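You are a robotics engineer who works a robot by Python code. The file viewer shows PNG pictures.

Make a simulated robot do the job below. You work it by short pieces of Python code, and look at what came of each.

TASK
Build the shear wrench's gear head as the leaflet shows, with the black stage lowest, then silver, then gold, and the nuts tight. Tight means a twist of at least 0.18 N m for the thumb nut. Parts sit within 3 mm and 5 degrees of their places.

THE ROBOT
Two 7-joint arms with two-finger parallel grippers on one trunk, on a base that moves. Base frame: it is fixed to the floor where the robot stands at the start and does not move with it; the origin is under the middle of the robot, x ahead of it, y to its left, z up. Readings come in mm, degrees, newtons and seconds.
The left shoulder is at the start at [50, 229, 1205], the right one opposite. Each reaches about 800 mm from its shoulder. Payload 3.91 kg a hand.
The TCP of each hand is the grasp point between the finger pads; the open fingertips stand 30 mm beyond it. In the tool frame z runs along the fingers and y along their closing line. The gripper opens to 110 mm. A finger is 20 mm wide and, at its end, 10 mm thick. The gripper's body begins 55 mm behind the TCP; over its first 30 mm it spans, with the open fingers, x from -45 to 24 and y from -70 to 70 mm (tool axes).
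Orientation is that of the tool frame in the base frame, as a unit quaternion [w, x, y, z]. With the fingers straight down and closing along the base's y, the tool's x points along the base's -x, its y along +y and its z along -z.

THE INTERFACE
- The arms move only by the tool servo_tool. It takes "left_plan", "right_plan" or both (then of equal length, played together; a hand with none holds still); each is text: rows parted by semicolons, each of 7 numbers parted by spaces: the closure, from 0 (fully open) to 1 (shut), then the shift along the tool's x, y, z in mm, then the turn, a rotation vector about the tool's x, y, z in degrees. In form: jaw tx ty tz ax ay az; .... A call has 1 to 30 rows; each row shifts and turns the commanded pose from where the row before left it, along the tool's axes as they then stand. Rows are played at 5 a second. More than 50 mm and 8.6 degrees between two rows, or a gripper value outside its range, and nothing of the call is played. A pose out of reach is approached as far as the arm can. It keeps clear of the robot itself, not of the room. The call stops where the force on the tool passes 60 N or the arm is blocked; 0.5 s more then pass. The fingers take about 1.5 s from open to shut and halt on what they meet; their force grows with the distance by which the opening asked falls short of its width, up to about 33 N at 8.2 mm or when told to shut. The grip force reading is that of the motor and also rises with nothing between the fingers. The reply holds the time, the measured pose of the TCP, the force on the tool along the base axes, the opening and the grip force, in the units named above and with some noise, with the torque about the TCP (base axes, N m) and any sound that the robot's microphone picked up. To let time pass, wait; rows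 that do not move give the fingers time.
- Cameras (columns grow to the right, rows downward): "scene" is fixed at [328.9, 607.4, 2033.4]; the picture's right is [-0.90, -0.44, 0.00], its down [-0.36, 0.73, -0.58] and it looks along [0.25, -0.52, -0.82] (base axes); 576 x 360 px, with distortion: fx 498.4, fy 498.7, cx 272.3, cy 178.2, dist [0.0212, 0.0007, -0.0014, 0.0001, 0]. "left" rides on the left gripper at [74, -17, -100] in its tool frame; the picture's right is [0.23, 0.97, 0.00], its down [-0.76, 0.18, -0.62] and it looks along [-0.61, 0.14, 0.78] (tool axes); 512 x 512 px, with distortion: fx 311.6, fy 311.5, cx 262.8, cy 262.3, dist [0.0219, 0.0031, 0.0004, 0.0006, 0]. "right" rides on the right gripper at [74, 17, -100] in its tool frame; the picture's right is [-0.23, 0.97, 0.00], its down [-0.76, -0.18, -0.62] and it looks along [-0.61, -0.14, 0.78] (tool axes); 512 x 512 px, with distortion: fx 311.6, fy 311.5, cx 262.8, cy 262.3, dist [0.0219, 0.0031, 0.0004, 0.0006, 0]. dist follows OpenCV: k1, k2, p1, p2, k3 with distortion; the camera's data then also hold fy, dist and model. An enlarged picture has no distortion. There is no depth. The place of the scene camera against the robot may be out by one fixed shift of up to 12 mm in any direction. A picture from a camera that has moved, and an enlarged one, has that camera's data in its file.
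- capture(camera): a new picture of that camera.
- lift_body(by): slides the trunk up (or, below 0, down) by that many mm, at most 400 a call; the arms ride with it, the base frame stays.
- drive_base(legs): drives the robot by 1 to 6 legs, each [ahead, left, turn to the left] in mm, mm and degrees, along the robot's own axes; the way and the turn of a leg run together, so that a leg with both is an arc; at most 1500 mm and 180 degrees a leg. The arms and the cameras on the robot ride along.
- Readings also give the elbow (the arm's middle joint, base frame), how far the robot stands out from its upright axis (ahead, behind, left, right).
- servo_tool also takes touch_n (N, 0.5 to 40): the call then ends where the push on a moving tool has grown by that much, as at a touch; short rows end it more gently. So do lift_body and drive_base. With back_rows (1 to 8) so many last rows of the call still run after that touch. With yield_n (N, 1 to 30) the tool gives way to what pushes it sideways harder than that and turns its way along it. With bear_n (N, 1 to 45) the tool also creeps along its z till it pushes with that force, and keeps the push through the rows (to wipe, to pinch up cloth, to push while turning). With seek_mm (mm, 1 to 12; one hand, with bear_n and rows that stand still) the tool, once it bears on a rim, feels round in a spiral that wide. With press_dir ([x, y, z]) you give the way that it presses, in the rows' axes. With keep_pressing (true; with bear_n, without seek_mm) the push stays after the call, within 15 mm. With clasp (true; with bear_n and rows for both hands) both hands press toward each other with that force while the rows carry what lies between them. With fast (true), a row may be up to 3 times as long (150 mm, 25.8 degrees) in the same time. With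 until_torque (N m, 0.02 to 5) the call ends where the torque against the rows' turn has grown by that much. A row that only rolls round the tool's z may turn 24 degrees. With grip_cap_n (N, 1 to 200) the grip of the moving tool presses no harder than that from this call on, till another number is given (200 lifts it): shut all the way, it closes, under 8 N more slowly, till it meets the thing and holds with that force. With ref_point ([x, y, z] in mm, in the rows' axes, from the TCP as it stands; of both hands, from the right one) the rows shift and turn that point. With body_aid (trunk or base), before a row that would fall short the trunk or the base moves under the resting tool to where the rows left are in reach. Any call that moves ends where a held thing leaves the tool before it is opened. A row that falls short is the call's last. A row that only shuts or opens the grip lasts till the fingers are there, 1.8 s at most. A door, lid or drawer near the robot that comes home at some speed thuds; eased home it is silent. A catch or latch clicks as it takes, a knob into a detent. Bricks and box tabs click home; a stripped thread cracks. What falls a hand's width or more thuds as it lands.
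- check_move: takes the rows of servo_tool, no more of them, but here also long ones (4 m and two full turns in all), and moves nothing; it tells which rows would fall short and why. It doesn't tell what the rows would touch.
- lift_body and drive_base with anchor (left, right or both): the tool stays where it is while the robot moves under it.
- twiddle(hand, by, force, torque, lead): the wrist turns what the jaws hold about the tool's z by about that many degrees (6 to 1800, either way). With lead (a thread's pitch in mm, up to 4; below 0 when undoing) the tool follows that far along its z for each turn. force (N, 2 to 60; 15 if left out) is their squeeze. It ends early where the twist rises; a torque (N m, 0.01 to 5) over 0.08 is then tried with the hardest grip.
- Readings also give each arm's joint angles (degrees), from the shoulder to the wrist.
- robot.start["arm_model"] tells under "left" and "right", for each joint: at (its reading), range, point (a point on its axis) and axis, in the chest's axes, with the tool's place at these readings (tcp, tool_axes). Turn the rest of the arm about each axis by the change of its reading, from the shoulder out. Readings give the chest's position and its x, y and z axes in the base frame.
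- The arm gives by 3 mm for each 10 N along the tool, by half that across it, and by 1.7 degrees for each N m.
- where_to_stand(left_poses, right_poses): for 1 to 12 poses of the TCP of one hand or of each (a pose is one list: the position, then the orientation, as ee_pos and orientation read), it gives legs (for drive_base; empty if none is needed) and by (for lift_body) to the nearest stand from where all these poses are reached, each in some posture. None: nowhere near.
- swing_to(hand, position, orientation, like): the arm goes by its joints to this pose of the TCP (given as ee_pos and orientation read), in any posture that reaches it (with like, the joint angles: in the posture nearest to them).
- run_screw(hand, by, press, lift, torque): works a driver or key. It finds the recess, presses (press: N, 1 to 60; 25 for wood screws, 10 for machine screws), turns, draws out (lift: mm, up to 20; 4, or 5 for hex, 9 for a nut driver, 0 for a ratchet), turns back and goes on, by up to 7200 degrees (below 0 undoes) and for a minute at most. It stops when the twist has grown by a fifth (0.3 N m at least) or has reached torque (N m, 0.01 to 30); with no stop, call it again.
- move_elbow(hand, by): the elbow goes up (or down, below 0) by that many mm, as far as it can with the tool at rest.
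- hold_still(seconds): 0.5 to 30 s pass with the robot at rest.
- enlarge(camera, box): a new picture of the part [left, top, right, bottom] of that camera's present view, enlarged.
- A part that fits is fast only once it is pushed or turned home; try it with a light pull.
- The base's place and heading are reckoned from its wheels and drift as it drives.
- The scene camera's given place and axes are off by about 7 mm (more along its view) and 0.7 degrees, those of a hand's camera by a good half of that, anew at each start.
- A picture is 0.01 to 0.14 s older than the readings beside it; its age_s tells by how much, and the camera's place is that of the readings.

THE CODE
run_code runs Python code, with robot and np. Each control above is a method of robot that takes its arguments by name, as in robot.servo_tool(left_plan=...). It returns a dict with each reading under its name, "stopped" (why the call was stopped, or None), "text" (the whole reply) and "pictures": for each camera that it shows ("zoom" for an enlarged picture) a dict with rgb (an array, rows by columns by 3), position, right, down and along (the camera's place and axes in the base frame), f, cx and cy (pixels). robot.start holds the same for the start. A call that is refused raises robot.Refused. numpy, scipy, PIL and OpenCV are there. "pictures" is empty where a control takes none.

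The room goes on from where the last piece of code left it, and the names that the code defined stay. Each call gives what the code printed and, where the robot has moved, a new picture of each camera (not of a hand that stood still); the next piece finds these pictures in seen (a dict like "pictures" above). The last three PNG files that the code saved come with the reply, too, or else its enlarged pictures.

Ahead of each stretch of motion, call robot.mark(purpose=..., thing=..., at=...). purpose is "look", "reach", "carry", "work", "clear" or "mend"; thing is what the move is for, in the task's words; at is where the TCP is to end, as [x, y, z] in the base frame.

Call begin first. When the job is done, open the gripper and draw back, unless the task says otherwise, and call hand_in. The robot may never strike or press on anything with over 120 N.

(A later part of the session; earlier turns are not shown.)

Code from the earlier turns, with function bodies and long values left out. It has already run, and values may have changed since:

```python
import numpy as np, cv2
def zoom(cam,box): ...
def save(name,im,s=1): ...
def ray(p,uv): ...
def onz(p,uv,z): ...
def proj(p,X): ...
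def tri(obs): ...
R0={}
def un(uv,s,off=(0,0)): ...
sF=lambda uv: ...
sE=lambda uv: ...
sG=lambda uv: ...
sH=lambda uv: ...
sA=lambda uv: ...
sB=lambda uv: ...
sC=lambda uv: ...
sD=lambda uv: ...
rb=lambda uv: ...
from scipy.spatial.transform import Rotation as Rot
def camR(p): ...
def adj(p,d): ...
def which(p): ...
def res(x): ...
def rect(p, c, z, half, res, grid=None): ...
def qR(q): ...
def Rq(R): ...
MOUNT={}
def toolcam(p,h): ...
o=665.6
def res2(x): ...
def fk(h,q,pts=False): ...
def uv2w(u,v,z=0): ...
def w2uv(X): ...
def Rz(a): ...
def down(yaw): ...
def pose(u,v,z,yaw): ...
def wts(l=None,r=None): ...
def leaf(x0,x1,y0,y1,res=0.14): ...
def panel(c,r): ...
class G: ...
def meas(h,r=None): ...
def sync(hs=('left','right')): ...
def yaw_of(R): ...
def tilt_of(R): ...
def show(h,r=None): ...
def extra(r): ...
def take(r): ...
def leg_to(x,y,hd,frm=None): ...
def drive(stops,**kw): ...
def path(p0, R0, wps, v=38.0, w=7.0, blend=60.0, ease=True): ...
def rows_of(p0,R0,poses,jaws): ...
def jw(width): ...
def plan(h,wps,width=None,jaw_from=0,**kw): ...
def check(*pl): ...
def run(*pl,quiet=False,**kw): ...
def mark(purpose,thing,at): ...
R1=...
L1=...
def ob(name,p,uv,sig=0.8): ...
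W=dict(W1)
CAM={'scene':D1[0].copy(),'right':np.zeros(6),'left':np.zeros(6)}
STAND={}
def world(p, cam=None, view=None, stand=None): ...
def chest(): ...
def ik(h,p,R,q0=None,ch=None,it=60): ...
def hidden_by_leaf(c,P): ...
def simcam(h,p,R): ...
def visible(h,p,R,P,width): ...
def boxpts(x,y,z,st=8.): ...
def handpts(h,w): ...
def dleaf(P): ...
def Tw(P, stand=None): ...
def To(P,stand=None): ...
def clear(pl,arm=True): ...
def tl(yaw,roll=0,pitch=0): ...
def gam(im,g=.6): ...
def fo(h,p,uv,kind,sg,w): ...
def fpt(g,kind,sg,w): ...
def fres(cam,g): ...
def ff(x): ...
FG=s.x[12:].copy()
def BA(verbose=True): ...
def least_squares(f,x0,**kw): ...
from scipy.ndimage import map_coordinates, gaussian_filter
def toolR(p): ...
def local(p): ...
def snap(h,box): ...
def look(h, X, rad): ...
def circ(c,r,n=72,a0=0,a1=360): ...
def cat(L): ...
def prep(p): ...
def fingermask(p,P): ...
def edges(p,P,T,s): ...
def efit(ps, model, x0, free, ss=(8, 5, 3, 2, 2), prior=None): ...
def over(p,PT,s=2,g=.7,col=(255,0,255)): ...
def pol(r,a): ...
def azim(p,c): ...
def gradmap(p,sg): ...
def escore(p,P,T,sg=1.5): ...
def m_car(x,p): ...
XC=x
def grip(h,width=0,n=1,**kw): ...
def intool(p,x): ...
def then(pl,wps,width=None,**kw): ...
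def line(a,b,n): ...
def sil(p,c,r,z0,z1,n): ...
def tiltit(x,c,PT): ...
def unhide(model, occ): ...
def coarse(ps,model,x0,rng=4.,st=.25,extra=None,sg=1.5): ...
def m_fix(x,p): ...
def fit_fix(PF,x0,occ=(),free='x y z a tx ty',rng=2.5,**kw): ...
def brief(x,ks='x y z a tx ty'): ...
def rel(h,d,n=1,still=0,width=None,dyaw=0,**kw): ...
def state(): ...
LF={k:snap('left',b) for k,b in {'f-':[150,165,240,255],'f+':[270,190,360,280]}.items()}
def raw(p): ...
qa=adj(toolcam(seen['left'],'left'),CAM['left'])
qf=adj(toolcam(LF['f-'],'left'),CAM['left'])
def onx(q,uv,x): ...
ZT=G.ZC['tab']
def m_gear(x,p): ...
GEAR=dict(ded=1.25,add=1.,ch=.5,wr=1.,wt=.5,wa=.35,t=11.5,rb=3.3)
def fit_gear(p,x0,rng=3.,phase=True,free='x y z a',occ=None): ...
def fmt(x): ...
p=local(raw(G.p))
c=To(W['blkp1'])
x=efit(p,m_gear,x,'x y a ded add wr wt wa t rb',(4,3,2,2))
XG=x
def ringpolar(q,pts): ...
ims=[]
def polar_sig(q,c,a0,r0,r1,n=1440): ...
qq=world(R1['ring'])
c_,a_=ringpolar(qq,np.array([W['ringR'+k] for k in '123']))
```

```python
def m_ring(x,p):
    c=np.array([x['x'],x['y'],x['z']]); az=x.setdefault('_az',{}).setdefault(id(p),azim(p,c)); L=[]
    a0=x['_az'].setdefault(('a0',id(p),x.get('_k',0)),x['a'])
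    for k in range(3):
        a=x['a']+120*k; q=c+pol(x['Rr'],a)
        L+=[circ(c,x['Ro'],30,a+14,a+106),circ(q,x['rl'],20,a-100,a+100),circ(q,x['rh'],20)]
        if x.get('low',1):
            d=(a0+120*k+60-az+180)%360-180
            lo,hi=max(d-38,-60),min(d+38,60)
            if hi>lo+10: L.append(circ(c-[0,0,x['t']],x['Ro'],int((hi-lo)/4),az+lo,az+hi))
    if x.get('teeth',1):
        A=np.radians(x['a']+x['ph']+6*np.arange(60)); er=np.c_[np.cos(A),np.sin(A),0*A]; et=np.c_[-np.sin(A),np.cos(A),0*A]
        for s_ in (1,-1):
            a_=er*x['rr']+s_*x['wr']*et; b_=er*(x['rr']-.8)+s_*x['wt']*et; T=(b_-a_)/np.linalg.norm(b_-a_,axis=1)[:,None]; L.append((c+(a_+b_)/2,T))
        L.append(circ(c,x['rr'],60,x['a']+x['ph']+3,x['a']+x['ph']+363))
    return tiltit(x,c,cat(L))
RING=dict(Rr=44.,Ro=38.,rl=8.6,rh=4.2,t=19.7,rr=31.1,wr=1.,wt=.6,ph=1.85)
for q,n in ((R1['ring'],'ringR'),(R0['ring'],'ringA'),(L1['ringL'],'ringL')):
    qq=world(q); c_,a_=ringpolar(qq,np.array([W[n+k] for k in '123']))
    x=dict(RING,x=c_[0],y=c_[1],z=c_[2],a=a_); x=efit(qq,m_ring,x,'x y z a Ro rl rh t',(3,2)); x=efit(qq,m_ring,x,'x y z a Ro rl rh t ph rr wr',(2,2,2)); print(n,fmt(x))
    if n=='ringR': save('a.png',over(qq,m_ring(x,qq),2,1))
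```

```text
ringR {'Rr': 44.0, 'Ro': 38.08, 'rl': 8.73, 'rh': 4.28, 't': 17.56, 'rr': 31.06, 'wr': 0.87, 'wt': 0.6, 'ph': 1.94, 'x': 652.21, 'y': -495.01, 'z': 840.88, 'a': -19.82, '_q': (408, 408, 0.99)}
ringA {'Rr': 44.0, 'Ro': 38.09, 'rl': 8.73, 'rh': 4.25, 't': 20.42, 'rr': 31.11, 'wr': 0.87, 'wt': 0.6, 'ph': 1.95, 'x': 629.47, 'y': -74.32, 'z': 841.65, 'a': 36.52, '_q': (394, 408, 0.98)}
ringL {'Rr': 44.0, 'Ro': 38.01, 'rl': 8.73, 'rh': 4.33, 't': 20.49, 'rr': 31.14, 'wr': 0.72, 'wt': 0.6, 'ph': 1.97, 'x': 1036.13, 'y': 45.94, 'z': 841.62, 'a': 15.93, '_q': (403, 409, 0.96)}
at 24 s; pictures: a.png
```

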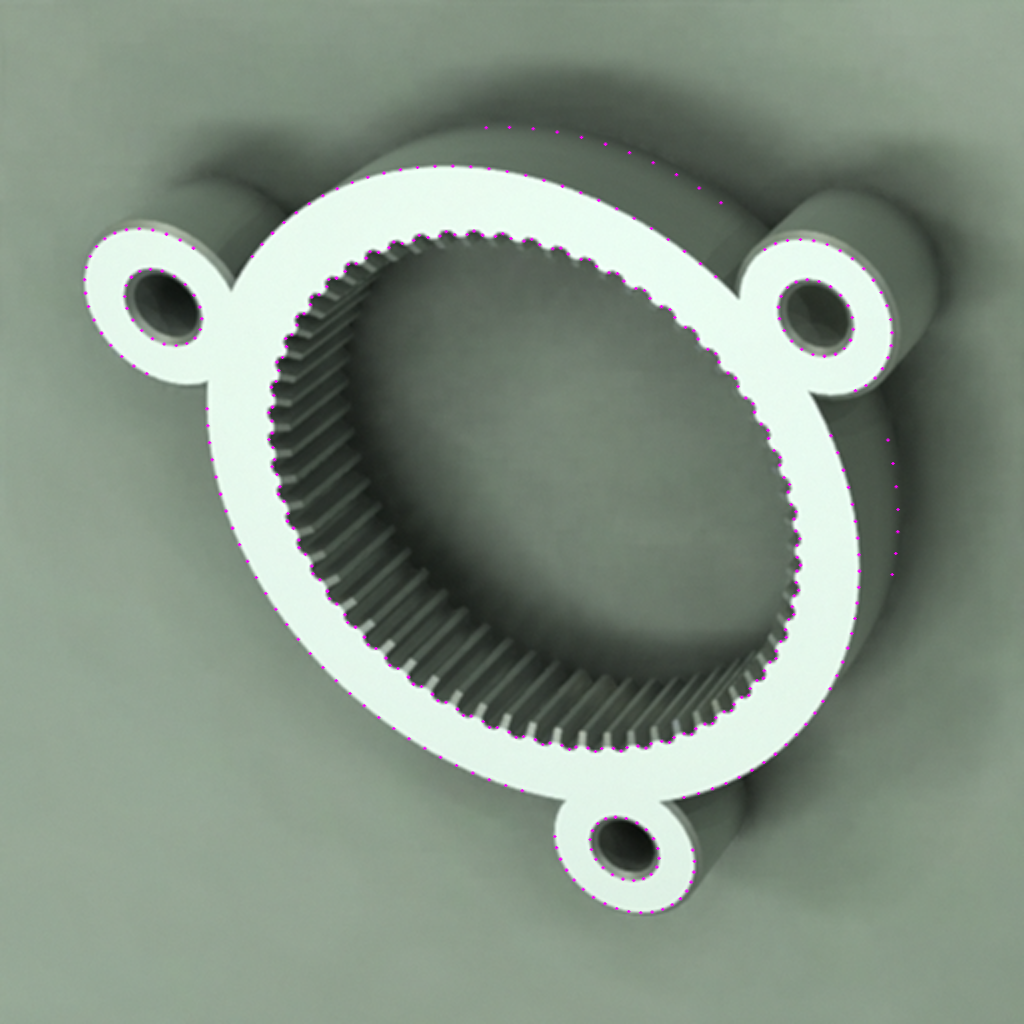

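```python
RING.update(Ro=38.05,rl=8.73,rh=4.28,t=20.4,rr=31.1,wr=.87,ph=1.95)
GEAR.update({k:XG[k] for k in ('ded','add','wr','wt','wa','t','rb')})
def wrap(a,m): return (a+m/2)%m-m/2
p1=p; x1=dict(XG)
dy=wrap(x1['a']-yaw_of(p1['Rt']),20); print(dy)
R=Rz(dy)@G.cmd['left'][1]; g=np.array([x1['x'],x1['y'],ZT+32.3])
mark('reach','black planet gear',g)
run(plan('left',[(g+[0,0,22],R),(g,R)],width=30,v=18,blend=8))
p2=look('left',[x1['x'],x1['y'],x1['z']],14)
x2=fit_gear(p2,x1,2,False,'x y a'); print(brief(x2))
def cpix(p,x): return proj(p,np.array([x['x'],x['y'],x['z']]))[0]
print(tri([(p1,cpix(p1,x1)),(p2,cpix(p2,x2))]))
x3=efit(p2,m_gear,x2,'x y z a',(3,2,2)); print(brief(x3),intool(p2,x3))
save('a.png',over(p2,m_gear(x3,p2),1.5,.55))
```

```text
2.530169940807127
left p [ 747.8 -117.2  852.5] uv [739.6 161.2] yaw -12.40 tilt [ 0.1  -0.13] F [-0.6, -0.9, -0.4] M [0.01, 0.03, 0.0] w 29.7 0.0 | cmd-p [-0.67 -1.53  1.16] q [  78   14 -104   82 -100   72 -115] stop None
({'x': 747.72, 'y': -118.53, 'z': 832.86, 'a': 8.08}, (213, 215, 0.94))
(array([ 745.59, -118.59,  836.16]), [0.06463210190574244, 0.06463210190568522])
({'x': 748.08, 'y': -118.53, 'z': 832.3, 'a': 8.07}, (215, 215, 0.95)) [-0.88  0.39 21.36]
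at 26 s; pictures: scene, left, a.png
```

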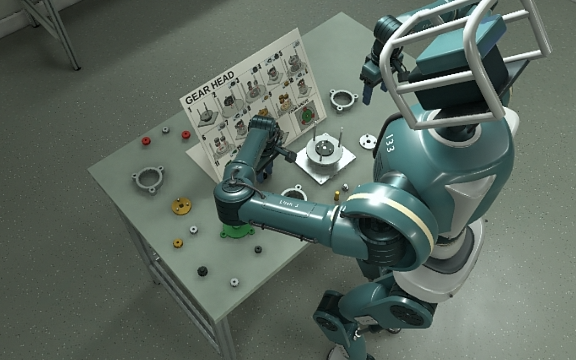

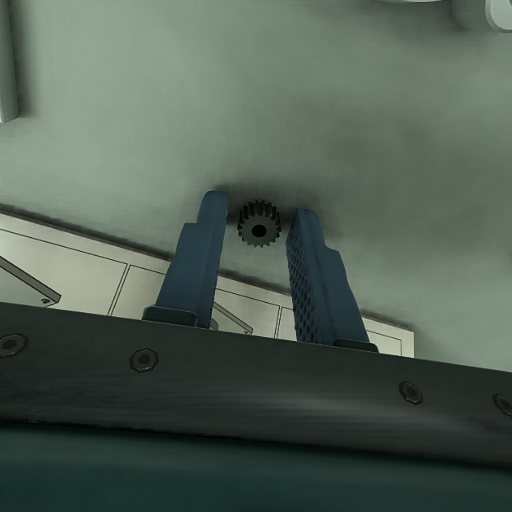

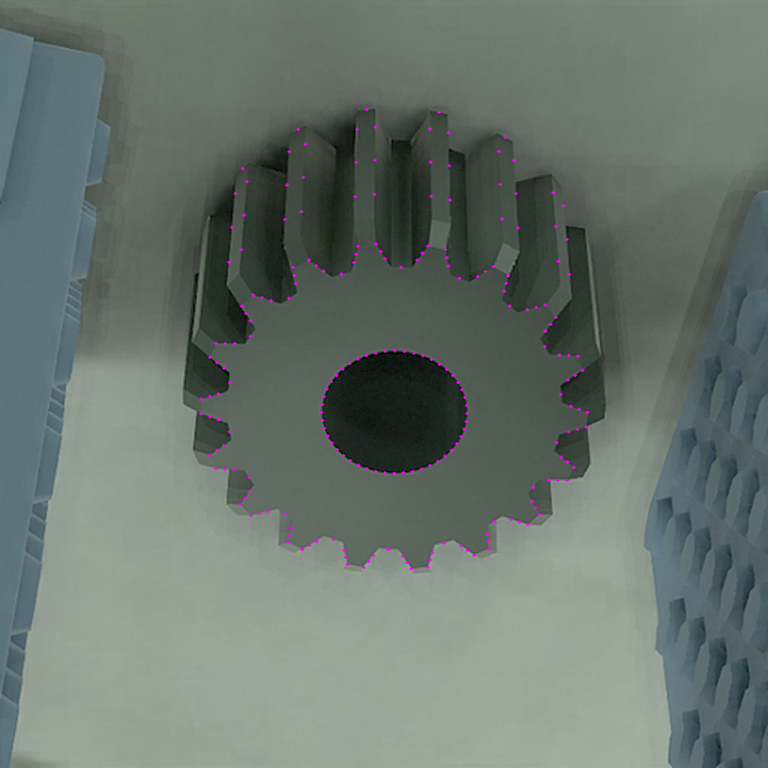

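```python
grip('left')
p3=look('left',[x3['x'],x3['y'],x3['z']],14)
x4=fit_gear(p3,x3,1.5,False); print(brief(x4),intool(p3,x4),x4['a']-yaw_of(p3['Rt']))
x5=efit(p3,m_gear,x4,'x y a ded add wr wt wa t rb',(3,2,2)); print(fmt(x5))
save('a.png',over(p3,m_gear(x4,p3),1.5,.55))
```

```text
left p [ 747.9 -117.   852.4] uv [739.6 161.4] yaw -12.40 tilt [ 0.1  -0.13] F [-0.01, -0.05, -0.02] M [0.05, 0.0, -0.03] w 16.0 33.0 | cmd-p [-0.77 -1.73  1.26] q [  78   14 -104   82 -100   72 -115] stop None
({'x': 747.91, 'y': -118.91, 'z': 832.62, 'a': 8.14}, (165, 215, 0.94)) [-0.78 -0.02 21.04] 20.36634593163604
{'ded': 1.22, 'add': 0.87, 'ch': 0.5, 'wr': 0.86, 'wt': 0.25, 'wa': 0.44, 't': 11.7, 'rb': 3.38, 'N': 18, 'x': 747.91, 'y': -118.91, 'z': 832.62, 'a': 8.14, '_k': 4, '_q': (165, 215, 0.94)}
at 26 s; pictures: scene, left, a.png
```

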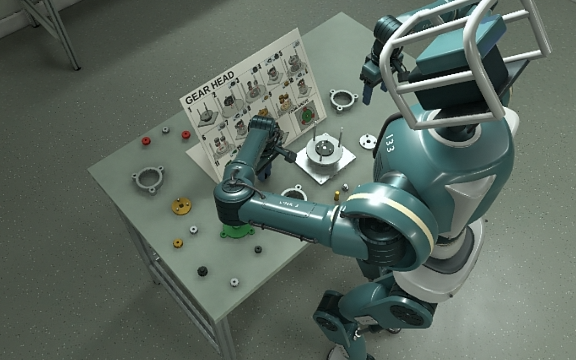

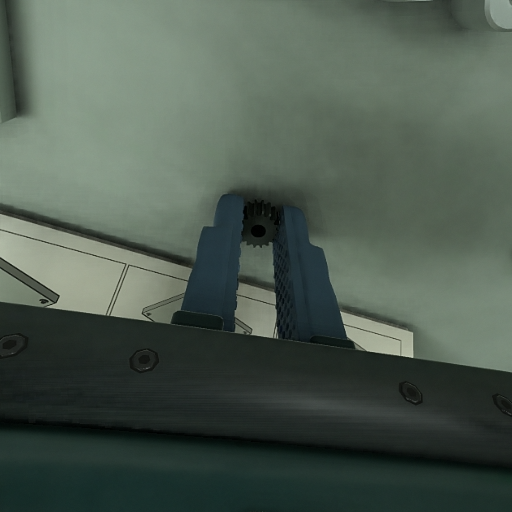

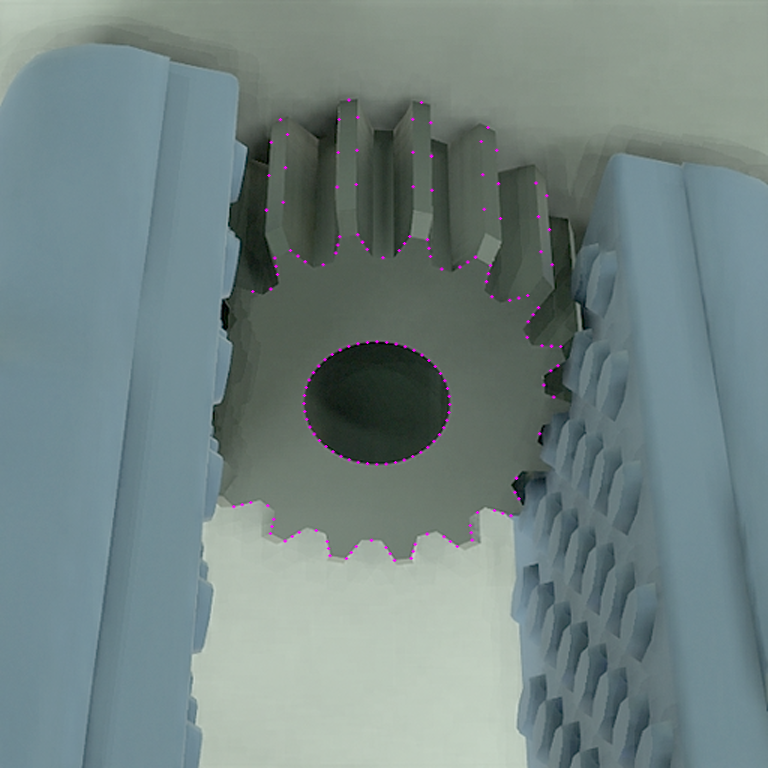

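```python
G.hold={'left':dict(x=x4,t=intool(p3,x4),a=x4['a']-yaw_of(p3['Rt']))}
CAR={k:XC[k] for k in ('R','ch','t','rh','rp','hp','rt','r','hc')}; CAR['hc']=.9
G.F=dict(G.F,x=617.9,y=-254.7,z=871.)
def over_fix(h,tgt,R,zh,via=None,lift=60):
    p0,R0=G.cmd[h]; zt=G.F['z']+85+50
    wp=[(p0+[0,0,lift],R0)] if lift else []
    wp+=via or []
    d=p0[:2]-tgt[:2] if not via else via[-1][0][:2]-tgt[:2]; n=np.linalg.norm(d)
    if n>110 and (not via): wp.append((np.r_[tgt[:2]+d/n*85,zt+5],R))
    wp+=[(np.r_[tgt[:2],max(zt+8,zh+20)],R),(np.r_[tgt[:2],max(zt-12,zh)],R)]
    pl=plan(h,wp,blend=30)
    if zh<zt-13: pl=then(pl,[(np.r_[tgt[:2],zh],R)],v=22)
    return pl
th=G.F['a']+60; pin=np.array([G.F['x'],G.F['y'],G.F['z']+8])+pol(21,th)
yw=G.F['a']-3.5-wrap(G.hold['left']['a'],20); R=down(yw+.2); tcp=pin-R@G.hold['left']['t']+[0,0,11.7]
pl=over_fix('left',tcp,R,tcp[2]+11.2+7); clear(pl); check(pl)
mark('carry','black planet gear',tcp)
run(pl)
pc=look('left',np.array([G.F['x'],G.F['y'],G.F['z']+10]),36)
ph=look('left',G.cmd['left'][0]+G.cmd['left'][1]@G.hold['left']['t'],14)
save('a.png',cv2.resize(gam(pc['rgb'],.6),None,fx=1.5,fy=1.5,interpolation=cv2.INTER_CUBIC))
```

```text
left clear: hand-leaflet 36 arm-leaflet 100 hand-base 0 ik err 0.3 q [  85.   -5. -100.   87.  -94.   80. -106.]
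left 13 rows: every row is in reach
left p [ 634.4 -240.7  928.1] uv [678.5   5. ] yaw -25.54 tilt [ 0.11 -0.03] F [-0.8, -0.7, -0.4] M [-0.01, 0.0, 0.0] w 16.0 32.8 | cmd-p [-0.73 -0.62  1.84] q [  86   -5 -101   87  -94   79 -106] stop None
at 29 s; pictures: scene, left, a.png
```

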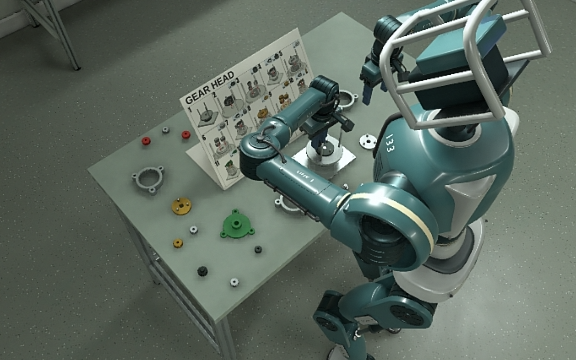

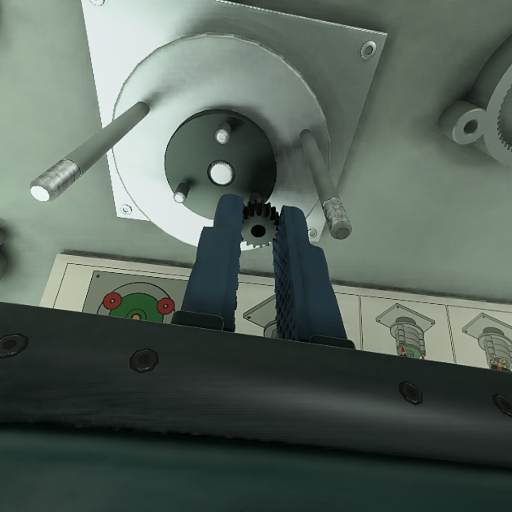

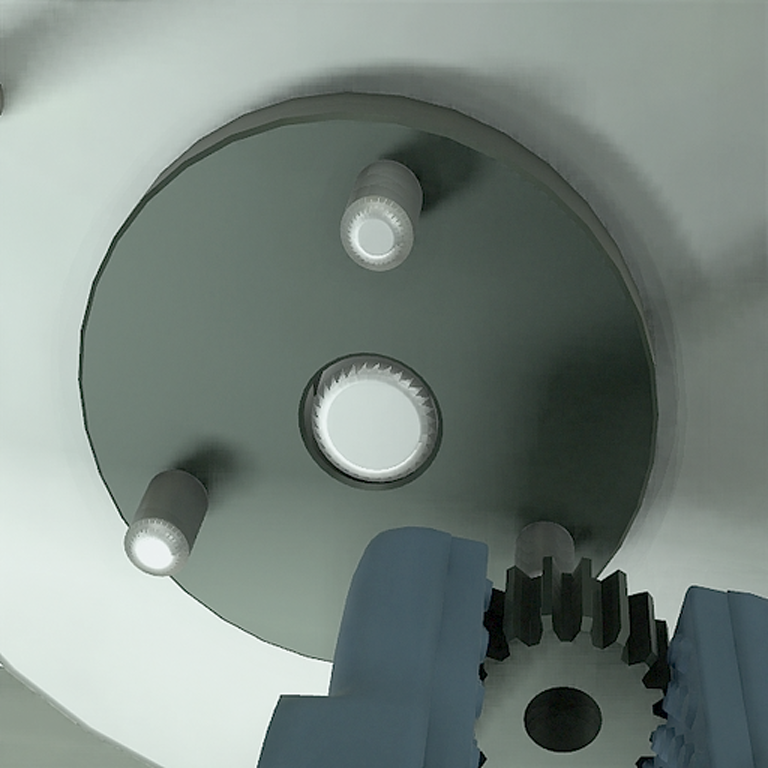

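```python
def tiles(h): return [local(snap(h,[i*170,j*170,i*170+172,j*170+172])) for j in (0,1) for i in (0,1,2)]
def refit_hold(h,rad=14,tilt=False):
    H=G.hold[h]; p,R=G.cmd[h]; ph=look(h,p+R@H['t'],rad); t=p+ph['Rt']@H['t']
    x=dict(H['x'],x=t[0],y=t[1],z=t[2],a=H['a']+yaw_of(ph['Rt']),_az={}); m=H.get('m',m_gear)
    x=coarse(ph,m,x,1.5,.15); x=efit(ph,m,x,'x y z a',(4,3,2,2))
    t2=intool(ph,x); a2=x['a']-yaw_of(ph['Rt']); print('held',brief(x),'moved in hand',t2-H['t'],round(a2-H['a'],2))
    if tilt: print('  tilt',brief(efit(ph,m,dict(x,tx=0.,ty=0.),'x y z a tx ty',(3,2,2))))
    return ph,x
def P3(x): return np.array([x['x'],x['y'],x['z']])
ph,xh=refit_hold('left',tilt=True)
occ=[(xh['x'],xh['y'],10.3,xh['z']-11.7,xh['z'])]
T=tiles('left'); xf,mm=fit_fix(T,G.F,occ+[(G.F['x'],G.F['y'],28,G.F['z'],G.F['z']+8)],rng=3); print(brief(xf))
mc=unhide(m_car,occ); xc=dict(CAR,x=xf['x'],y=xf['y'],z=xf['z']+8,a=xf['a']+60)
xc=efit(pc,mc,xc,'x y a',(6,4,3,2,2)); print(brief(xc),brief(efit(pc,mc,xc,'x y z a',(2,2))))
save('a.png',np.hstack([over(pc,mc(xc,pc),1.2),over(T[3],mm(xf,T[3]),1.2)]))
```

```text
held ({'x': 634.43, 'y': -241.71, 'z': 908.76, 'a': -4.94}, (165, 215, 0.95)) moved in hand [-0.1   0.02  0.14] 0.03
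  tilt ({'x': 634.37, 'y': -241.7, 'z': 908.85, 'a': -4.97, 'tx': -0.1, 'ty': 0.27}, (165, 215, 0.95))
({'x': 616.89, 'y': -256.48, 'z': 870.7, 'a': -21.4, 'tx': -0.18, 'ty': 0.21}, (205, 1908, 0.89))
({'x': 616.59, 'y': -256.65, 'z': 878.7, 'a': 38.86}, (257, 286, 0.82)) ({'x': 616.53, 'y': -256.59, 'z': 878.95, 'a': 38.85}, (256, 286, 0.88))
at 29 s; pictures: a.png
```

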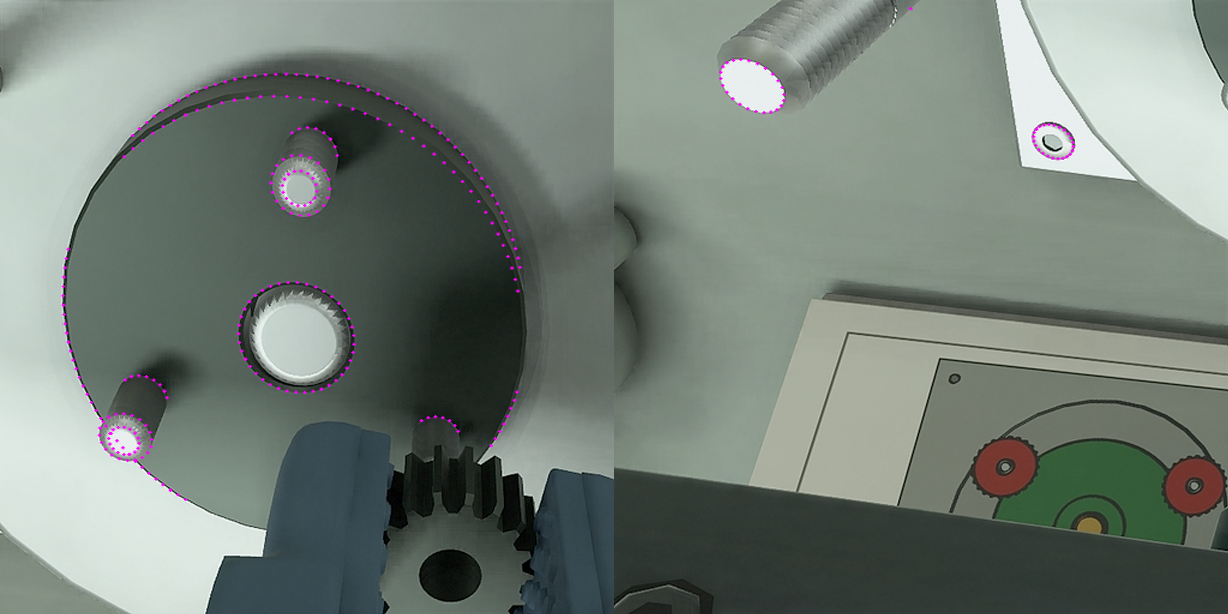

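```python
def insert(h,xh,tgt,dyaw,gap,over_=2.5,touch=6,v=4.):
    # bring the held thing's reference point to tgt; the sideways part is done within the first part of the gap
    p0,R=G.cmd[h]; R1=Rz(dyaw)@R; g=tgt-Rz(dyaw)@(P3(xh)-p0); print('shift',g-p0,'turn %.2f'%dyaw)
    n=2 if np.hypot(*(g-p0)[:2])>1.5 or abs(dyaw)>2 else 1
    ps=[(np.r_[p0[:2]+(g-p0)[:2]*(i+1)/n,p0[2]-gap*.4*(i+1)/n],Rz(dyaw*(i+1)/n)@R) for i in range(n)]
    pl=dict(h=h,poses=ps,jaws=[G.jaw[h]]*n)
    pl=then(pl,[(g+[0,0,1.5],R1)],v=v,ease=False); pl=then(pl,[(g-[0,0,over_],R1)],v=1.4,ease=False)
    pl['poses']+=[pl['poses'][-1]]*2; pl['jaws']+=[pl['jaws'][-1]]*2
    return run(pl,touch_n=touch)
def planet_goal(xf,xc,k,N):
    th=xc['a']+120*k; dl=wrap(th-(xf['a']+60),120)
    return P3(xc)+pol(xc['rp'],th)+[0,0,GEAR['t']], th+(-1.05-dl)*60/N
xc.update(x=616.55,y=-256.6,z=878.8)
tgt,psi=planet_goal(xf,xc,0,18); dy=wrap(psi-xh['a'],20)
G.Fh={'left':dict(xf),'right':dict(G.F)}
r=insert('left',xh,tgt,dy,7)
def verify(h,occ_extra=(),rad=14,z0=0.,guess=None,**kw):
    ph,xh=refit_hold(h,rad); F=dict(G.Fh[h]); 
    if guess is not None: F['z']=xh['z']-guess
    T=tiles(h); xf,mm=fit_fix(T,F,[(xh['x'],xh['y'],rad-2,xh['z']-11,xh['z'])]+list(occ_extra),rng=1.5,z0=z0,**kw)
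    d=Rz(-xf['a'])@(P3(xh)-P3(xf)); print('base',brief(xf),'part: r %.2f at %.2f, top %.2f, a %.2f'%(np.hypot(*d[:2]),np.degrees(np.arctan2(d[1],d[0])),d[2],xh['a']-xf['a']))
    return ph,xh,xf
ph,xh,xf2=verify('left',[(xf['x'],xf['y'],28,xf['z'],xf['z']+8)],guess=19.7)
pc=look('left',P3(xf2)+[0,0,10],36); save('a.png',gam(pc['rgb']))
```

```text
shift [ -1.52  -1.71 -18.29] turn -0.58
left p [ 632.  -241.1  921.7] uv [676.4   3.8] yaw -26.02 tilt [ 0.11 -0.03] F [1.0, 0.2, 0.9] M [0.02, 0.03, -0.02] w 16.0 32.9 | cmd-p [  0.15  -1.93 -12.55] q [  85   -6 -102   86  -95   78 -107] stop stopped in row 6 (left hand): the force on the tool changed by as much as was asked; the commanded pose now lies on the row's line, as far along as the tool got
held ({'x': 632.73, 'y': -241.46, 'z': 900.64, 'a': -5.49}, (165, 215, 0.95)) moved in hand [-0.03  0.    0.02] 0.0
base ({'x': 617.51, 'y': -255.02, 'z': 881.35, 'a': -21.42, 'tx': -0.02, 'ty': 0.09}, (109, 1848, 0.59)) part: r 20.38 at 63.12, top 19.29, a 15.94
at 31 s; pictures: scene, left, a.png
```

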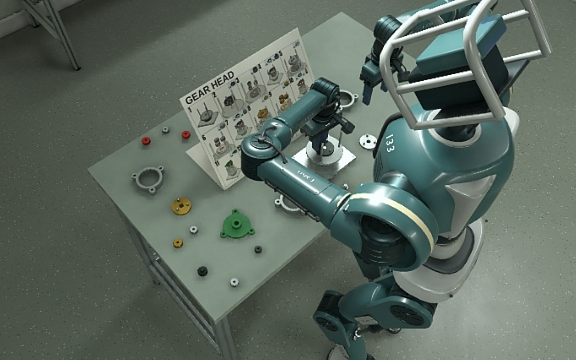

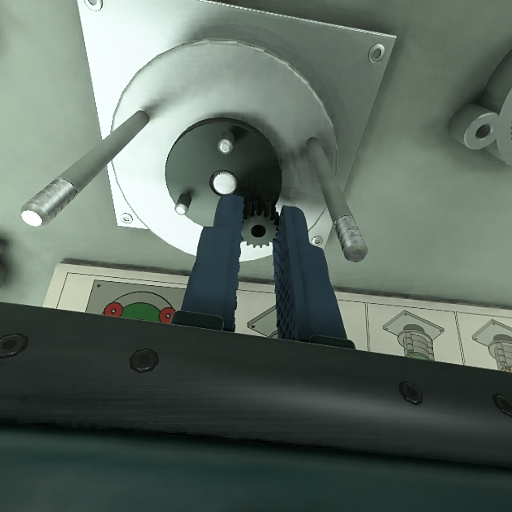

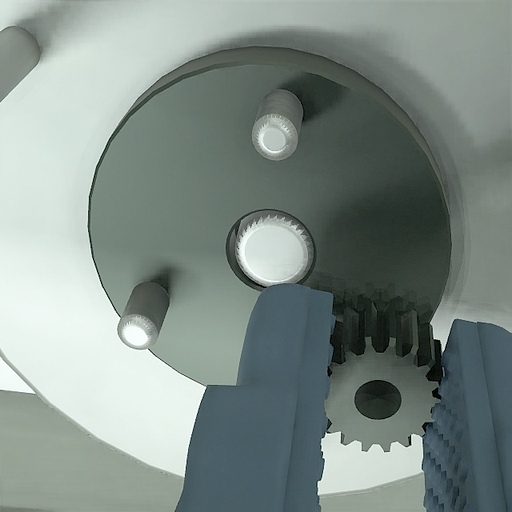

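```python
T=tiles('left'); occ=[(xh['x'],xh['y'],10.3,xh['z']-11.7,xh['z'])]
F0=dict(xf,x=xf['x']-.15,y=xf['y']+1.9,z=xh['z']-30.5)
xf2,mm=fit_fix(T,F0,occ+[(xf['x'],xf['y'],28,F0['z'],F0['z']+8)],rng=2); print(brief(xf2))
mc=unhide(m_car,occ); xc2=dict(CAR,x=xf2['x'],y=xf2['y'],z=xf2['z']+8,a=xf2['a']+60); xc2=coarse(pc,mc,xc2,1,.15)
xc2=efit(pc,mc,xc2,'x y a',(6,4,3,2,2)); print(brief(xc2),brief(efit(pc,mc,xc2,'x y z a',(2,2))))
tgt2,psi=planet_goal(xf2,xc2,0,18); print('planet minus goal',P3(xh)-tgt2, wrap(xh['a']-psi,20))
print(G.r['text'].split('right_ee')[0])
save('a.png',over(ph,m_gear(xh,ph),1.5,.5))
```

```text
({'x': 617.06, 'y': -254.14, 'z': 870.98, 'a': -21.4, 'tx': -0.14, 'ty': 0.15}, (204, 1884, 0.91))
({'x': 616.7, 'y': -254.46, 'z': 878.98, 'a': 38.86}, (236, 274, 0.83)) ({'x': 616.63, 'y': -254.4, 'z': 879.29, 'a': 38.83}, (235, 274, 0.89))
planet minus goal [-0.33 -0.18  9.99] 0.027711773791935457
clock: 31.1
left_ee_pos: [632.0, -241.1, 921.7]
left_orientation: [0.001, 0.225, 0.974, 0.0]
left_contact_force: [1.0, 0.2, 0.9]
left_moment: [0.02, 0.03, -0.02]
left_gripper_width: 16.0
left_finger_force: 32.9
left_joint angles: [84.7, -5.8, -101.7, 86.2, -94.8, 78.5, -106.6]
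left_elbow: [660.0, 51.2, 1171.9]
at 31 s; pictures: a.png
```

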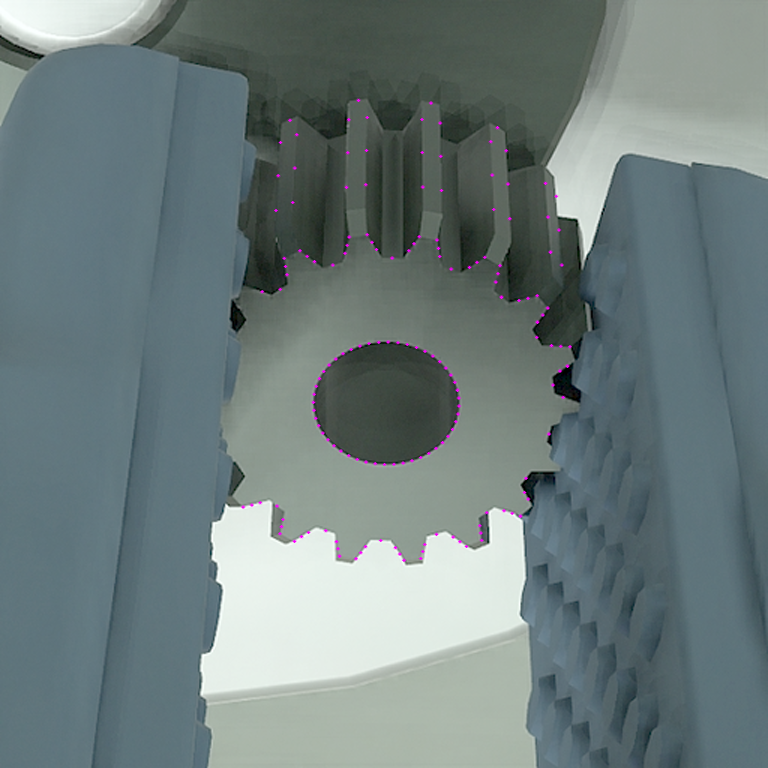

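```python
G.Fh['left']=dict(xf2)
r=insert('left',xh,tgt2,0.,.5,touch=10,v=2.)
```

```text
shift [ 0.33  0.18 -9.99] turn 0.00
left p [ 632.1 -241.4  910.3] uv [676.6   3.5] yaw -26.02 tilt [ 0.11 -0.03] F [-0.24, 1.38, 6.57] M [0.04, 0.02, 0.02] w 16.0 33.5 | cmd-p [ 0.23  0.48 -1.09] q [  84   -6 -103   86  -96   78 -107] stop None
at 34 s; pictures: scene, left
```

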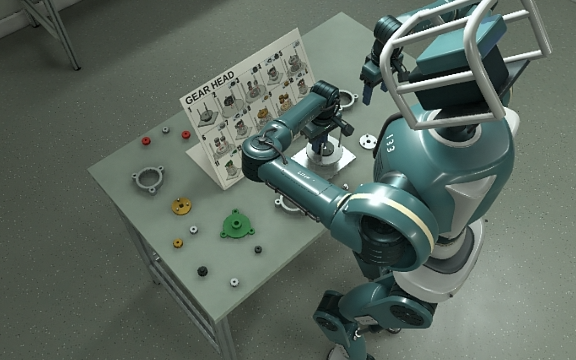

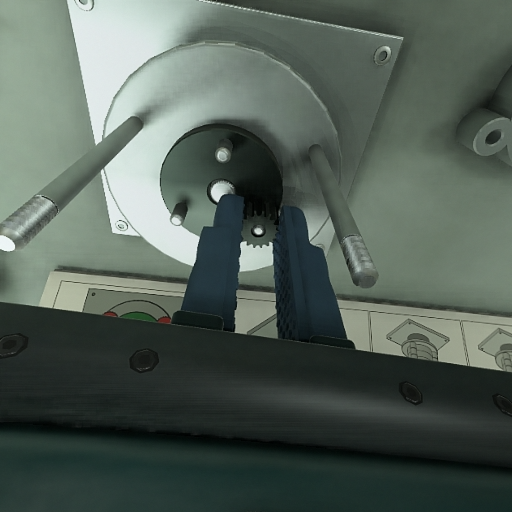

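```python
ph,xh,xf3=verify('left',[(xf2['x'],xf2['y'],28,xh['z']-31,xh['z']-23)],guess=19.7)
pc=look('left',P3(xf3)+[0,0,10],36); occ=[(xh['x'],xh['y'],10.3,xh['z']-11.7,xh['z'])]
mc=unhide(m_car,occ); xc3=dict(CAR,x=xf3['x'],y=xf3['y'],z=xf3['z']+8,a=xf3['a']+60); xc3=coarse(pc,mc,xc3,1,.15); xc3=efit(pc,mc,xc3,'x y a',(6,4,3,2,2)); print(brief(xc3),brief(efit(pc,mc,xc3,'x y z a',(2,2))))
tgt3,psi=planet_goal(xf3,xc3,0,18); print('planet minus goal',P3(xh)-tgt3, wrap(xh['a']-psi,20))
pt=P3(xc3)+pol(21,xc3['a'])+[0,0,11.2]
save('a.png',over(ph,cat([m_gear(xh,ph),circ(pt,1.75,30)]),1.5,.7))
```

```text
held ({'x': 633.06, 'y': -241.3, 'z': 888.12, 'a': -5.43}, (165, 215, 0.9)) moved in hand [-0.05  0.01  0.06] -0.0
base ({'x': 617.4, 'y': -254.07, 'z': 868.08, 'a': -21.38, 'tx': -0.16, 'ty': 0.2}, (188, 1854, 0.9)) part: r 20.21 at 60.54, top 20.04, a 15.94
({'x': 617.03, 'y': -254.36, 'z': 876.08, 'a': 38.99}, (230, 274, 0.8)) ({'x': 616.96, 'y': -254.28, 'z': 876.43, 'a': 38.9}, (231, 274, 0.89))
planet minus goal [-0.29 -0.15  0.36] 0.3006535356408335
at 34 s; pictures: a.png
```

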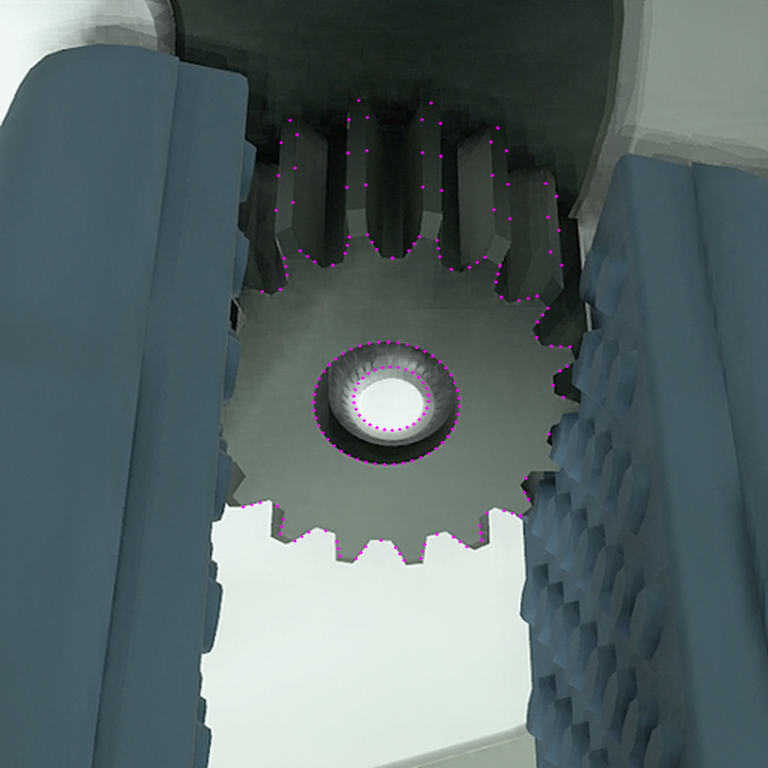

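```python
GEAR['t']=11.85
def release(h,width,up=2.):
    p,R=G.cmd[h]; ps=[(p+[0,0,up],R)]*2
    return run(dict(h=h,poses=ps,jaws=[G.jaw[h],jw(width)]),quiet=True)
def out_to(h,tgt,R,width,via=None):
    p0,R0=G.cmd[h]; zt=G.F['z']+85+42
    pl=plan(h,[(np.r_[p0[:2],max(zt,p0[2]+25)],R0)],v=28,ease=False) if p0[2]<zt else plan(h,[(p0+[0,0,20],R0)],v=28,ease=False)
    d=tgt[:2]-p0[:2]; n=np.linalg.norm(d); z1=pl['poses'][-1][0][2]+8
    wp=via or [(np.r_[p0[:2]+d/n*min(110,n*.7),z1],Rot.from_matrix(R0).__mul__(Rot.from_rotvec(Rot.from_matrix(R0.T@R).as_rotvec()*min(110/n,.7))).as_matrix())]
    return then(pl,wp+[(tgt+[0,0,35],R),(tgt,R)],width=width,blend=30)
def pre_phase(pic,name,N,**kw):
    q=world(pic); q['h']='scene'; c=W[name]
    x=fit_gear(q,dict(GEAR,N=N,x=c[0],y=c[1],z=c[2],a=0.,**kw),1.,free='x y a'); print(name,brief(x)); return x['a']-STAND.get(G.stand,np.zeros(3))[2]
a=pre_phase(L1['g'],'blkp',18); yw=-26+wrap(a+26,20); print(yw)
c=To(W['blkp']); tg=np.r_[c[:2],ZT+32.5+38]
mark('clear','black planet gear',G.cmd['left'][0]+[0,0,90])
release('left',27)
pl=out_to('left',tg,down(yw),34); clear(pl); check(pl)
mark('reach','black planet gear',tg-[0,0,38]); run(pl)
p1=look('left',c,16); x1=fit_gear(p1,dict(GEAR,N=18,x=c[0],y=c[1],z=c[2],a=a)); print(brief(x1),intool(p1,x1),yaw_of(p1['Rt']))
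save('a.png',over(p1,m_gear(x1,p1),1,.55))
```

```text
blkp ({'x': 648.74, 'y': 102.37, 'z': 832.78, 'a': -4.77}, (202, 209, 0.87))
-24.946290446880802
left clear: hand-leaflet 118 arm-leaflet 182 hand-base 0 ik err 0.0 q [  84.   59. -109.  125. -107.   72. -130.]
left 16 rows: every row is in reach
left p [650.9 100.5 890.9] uv [570.5 329.1] yaw -24.96 tilt [ 0.2  -0.16] F [-0.5, 0.3, 0.4] M [-0.01, 0.02, -0.03] w 34.2 0.1 | cmd-p [1.1  0.77 0.96] q [  82   60 -108  125 -108   72 -129] stop None
({'x': 653.72, 'y': 101.87, 'z': 832.62, 'a': -4.68}, (211, 215, 0.96)) [-1.27  1.36 59.23] -24.732777397258978
at 38 s; pictures: scene, left, a.png
```

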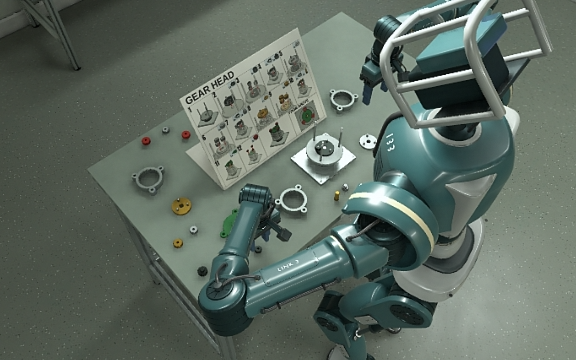

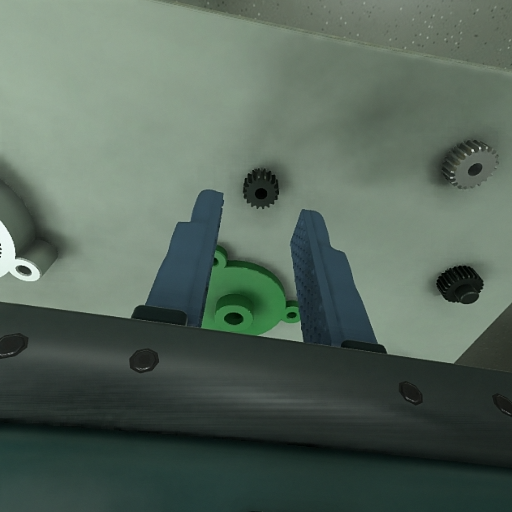

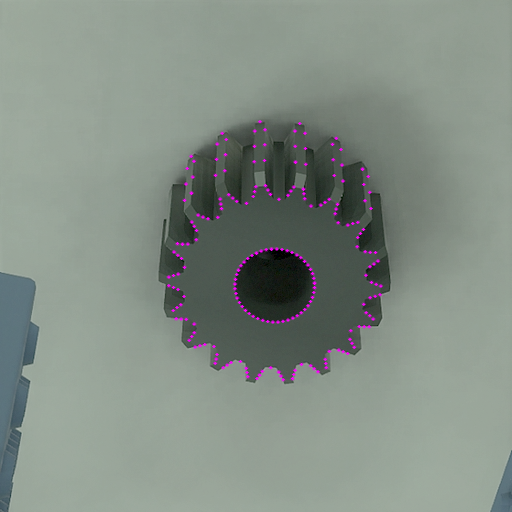

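```python
def pick_gear(h,x1,p1,thing,other=None,zg=20.8,opening=None,period=None,phase0=0.,rad=14):
    N=x1['N']; per=period or 360/N
    dy=wrap(x1['a']-phase0-yaw_of(p1['Rt']),per); R=Rz(dy)@G.cmd[h][1]; g=P3(x1)+[0,0,zg]
    mark('reach',thing,g); pl=plan(h,[(g+[0,0,20],R),(g,R)],width=opening or N+12,v=18,blend=8)
    if other is not None:
        k=len(other['poses'])-len(pl['poses'])
        if k>0: pl=plan(h,[(g+[0,0,20],R),(g,R)],width=opening or N+12,v=np.linalg.norm(g-G.cmd[h][0])/(len(other['poses'])-1.5),blend=8)
        run(pl,other)
    else: run(pl,quiet=True)
    grip(h)
    p3=look(h,P3(x1),rad); x4=fit_gear(p3,x1,1.5,False); 
    G.hold[h]=dict(x=x4,t=intool(p3,x4),a=x4['a']-yaw_of(p3['Rt'])); print('in hand',brief(x4),G.hold[h]['t'],round(wrap(G.hold[h]['a'],360/N),2))
    return p3,x4
def apart(pl):
    h=pl['h']; oh='right' if h=='left' else 'left'; po,Ro=G.cmd[oh]; B=handpts(oh,110*(1-G.jaw[oh]))@Ro.T+po
    from scipy.spatial import cKDTree
    t=cKDTree(B); print('hands apart %.0f'%min(t.query(handpts(h,110*(1-j))@R.T+p)[0].min() for (p,R),j in zip(pl['poses'],pl['jaws'])))
plr=plan('right',[(uv2w(690,-275,1130),down(-22))],width=40); clear(plr); check(plr)
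p3,x4=pick_gear('left',x1,p1,'black planet gear',plr)
def carry_planet(h,k,N,zc,rp,yaw0,thing,gap=6.,via=None,dry=False):
    F=G.Fh[h]; th=F['a']+60+120*k; pin=np.array([F['x'],F['y'],G.F['z']+zc])+pol(rp,th); H=G.hold[h]
    psi=th-1.05*60/N; yw=yaw0+wrap(psi-H['a']-yaw0,360/N); R=down(yw); tcp=pin-R@H['t']+[0,0,12]
    pl=over_fix(h,tcp,R,tcp[2]+11.2+gap,via=via); clear(pl); apart(pl); check(pl); print('yaw',yw)
    if dry: return pl
    mark('carry',thing,tcp); run(pl)
G.Fh['left']=dict(xf,x=617.,y=-256.)
carry_planet('left',2,18,8,21,-26,'black planet gear',dry=True)
save('a.png',over(p3,m_gear(x4,p3),1,.55))
```

```text
right clear: hand-leaflet 212 arm-leaflet 281 hand-base 89 ik err 0.0 q [  86.   91.  -63.  125.  -76.  109. -128.]
right 6 rows: every row is in reach
left p [652.2 101.1 852.7] uv [571.5 330.1] yaw -24.96 tilt [ 0.2  -0.16] F [-0.4, -0.9, -0.2] M [-0.01, -0.03, -0.02] w 30.0 0.0 | cmd-p [1.52 0.77 0.72] q [  77   57 -110  121 -113   68 -129] stop None
right p [ 545.2 -506.6 1130.4] uv [ 691.5 -275.2] yaw -21.90 tilt [ 0.11 -0.02] F [-0.5, -0.8, 0.1] M [0.01, -0.01, -0.02] w 40.4 0.0 | cmd-p [-1.34  0.69 -0.4 ] q [  84   91  -60  125  -76  109 -128] stop None
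left p [652.3 101.1 852.8] uv [571.6 330.1] yaw -24.96 tilt [ 0.2  -0.16] F [-0.19, -0.14, 0.31] M [-0.02, 0.0, -0.01] w 15.8 33.8 | cmd-p [1.42 0.77 0.62] q [  77   57 -110  121 -113   68 -129] stop None
in hand ({'x': 653.55, 'y': 101.88, 'z': 832.89, 'a': -4.67}, (160, 215, 0.98)) [ 0.2  -0.02 20.53] 0.04
left clear: hand-leaflet 116 arm-leaflet 179 hand-base 0 ik err 0.2 q [  83.  -12. -100.   80.  -95.   81. -106.]
hands apart 118
left 18 rows: every row is in reach
yaw -24.94036711660516
at 41 s; pictures: scene, right, left, a.png
```

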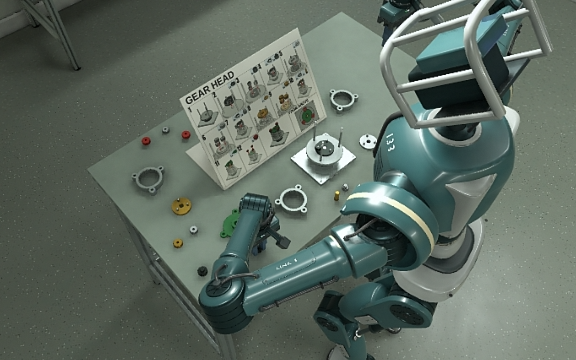

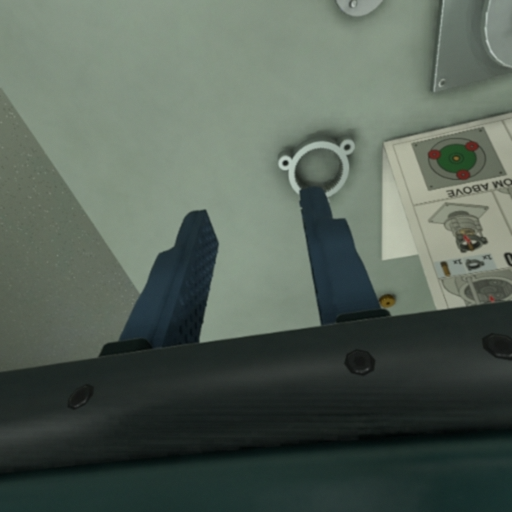

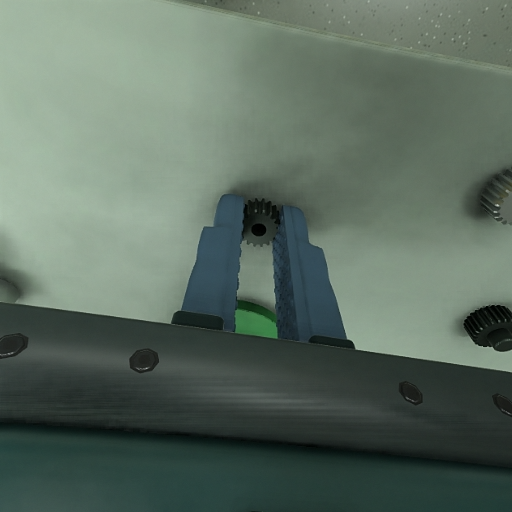

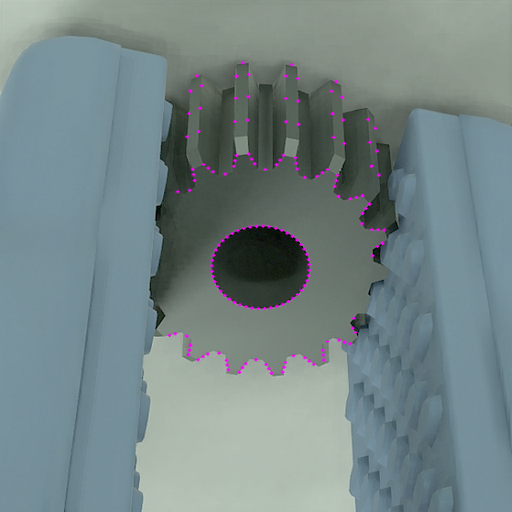

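```python
G.stage=dict(N=18,zc=8.,CAR=CAR,placed=[0],z0=0.,occ=[(28,0,8)])
def stack_occ(F): return [(F['x'],F['y'],r_,F['z']+a,F['z']+b) for r_,a,b in G.stage['occ']]
def survey(h,xh=None,zF=None,rng=3.,hr=None,planets=True):
    S=G.stage; N=S['N']; F=dict(G.Fh[h]); F['z']=G.F['z'] if zF is None else zF
    occ=[] if xh is None else [(xh['x'],xh['y'],hr or xh['N']/2+1.3,xh['z']-12,xh['z'])]
    T=tiles(h); xf,mm=fit_fix(T,F,occ+stack_occ(F),rng=rng,z0=S['z0']); print('base',brief(xf))
    pc=look(h,P3(xf)+[0,0,S['zc']+5],36); rp=S['CAR']['rp']
    pp=[P3(xf)+pol(rp,xf['a']+60+120*k) for k in range(3)]
    po=[(pp[k][0],pp[k][1],N/2+1.3,xf['z']+S['zc'],xf['z']+S['zc']+12) for k in S['placed']]
    rods=[(*(P3(xf)+pol(44,xf['a']+120*k))[:2],3.6,xf['z']+S['zc'],xf['z']+85) for k in range(3)]
    mc=unhide(m_car,occ+po+rods); xc=dict(S['CAR'],x=xf['x'],y=xf['y'],z=xf['z']+S['zc'],a=xf['a']+60)
    xc=coarse(pc,mc,xc,.9,.15,[dict(a=xc['a']+d) for d in (-2,-1,0,1,2)]); xc=efit(pc,mc,xc,'x y a',(4,3,2,2)); xc=efit(pc,mc,xc,'x y z a',(2,2),prior={'z':(xf['z']+S['zc'],.03)})
    print('carrier',brief(xc),'off',(P3(xc)-P3(xf)).round(2),'turn %.2f'%(xc['a']-xf['a']-60)); PT=[mc(xc,pc)]; xs={}
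    for k in (S['placed'] if planets else []):
        t,psi=planet_goal(xf,xc,k,N)
        try:
            x=fit_gear(pc,dict(GEAR,N=N,x=t[0],y=t[1],z=t[2]+.15,a=psi),.8,True,'x y a',occ=occ+rods+[q for j,q in zip(S['placed'],po) if j!=k])
            print(' planet',k,'off',(P3(x)-t).round(2),'phase %.2f'%wrap(x['a']-psi,360/N),x['_q']); PT.append(x['_m'](x,pc)); xs[k]=x
        except Exception as e: print(' planet',k,e)
    G.sv=dict(pc=pc,PT=cat(PT),T=T,mm=mm,planets=xs); return xf,xc
carry_planet('left',2,18,8,21,-26,'black planet gear')
ph,xh=refit_hold('left'); xf,xc=survey('left',xh); G.Fh['left']=dict(xf)
tgt,psi=planet_goal(xf,xc,2,18); print(tgt-P3(xh),wrap(psi-xh['a'],20))
save('a.png',over(G.sv['pc'],G.sv['PT'],1.3))
```

```text
left clear: hand-leaflet 116 arm-leaflet 179 hand-base 0 ik err 0.2 q [  83.  -12. -100.   80.  -95.   81. -106.]
hands apart 118
left 18 rows: every row is in reach
yaw -24.94036711660516
left p [ 619.1 -278.   927.5] uv [677.7 -35.3] yaw -24.96 tilt [ 0.2  -0.16] F [-0.5, 0.2, -1.0] M [0.0, -0.01, 0.03] w 15.8 32.9 | cmd-p [1.23 1.17 1.23] q [  84  -12 -100   80  -95   80 -106] stop None
held ({'x': 620.23, 'y': -276.8, 'z': 908.08, 'a': -4.81}, (159, 215, 0.94)) moved in hand [-0.08  0.02  0.12] -0.03
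base ({'x': 618.25, 'y': -253.87, 'z': 871.38, 'a': -21.39, 'tx': -0.1, 'ty': 0.12}, (232, 1836, 0.91))
carrier ({'x': 617.84, 'y': -254.18, 'z': 879.57, 'a': 38.7}, (191, 215, 0.86)) off [-0.41 -0.31  8.18] turn 0.09
 planet 0 off [-0.43 -0.17  0.15] phase -0.39 (200, 215, 0.9)
[  0.79   1.86 -16.66] -0.29286308658669213
at 45 s; pictures: scene, left, a.png
```

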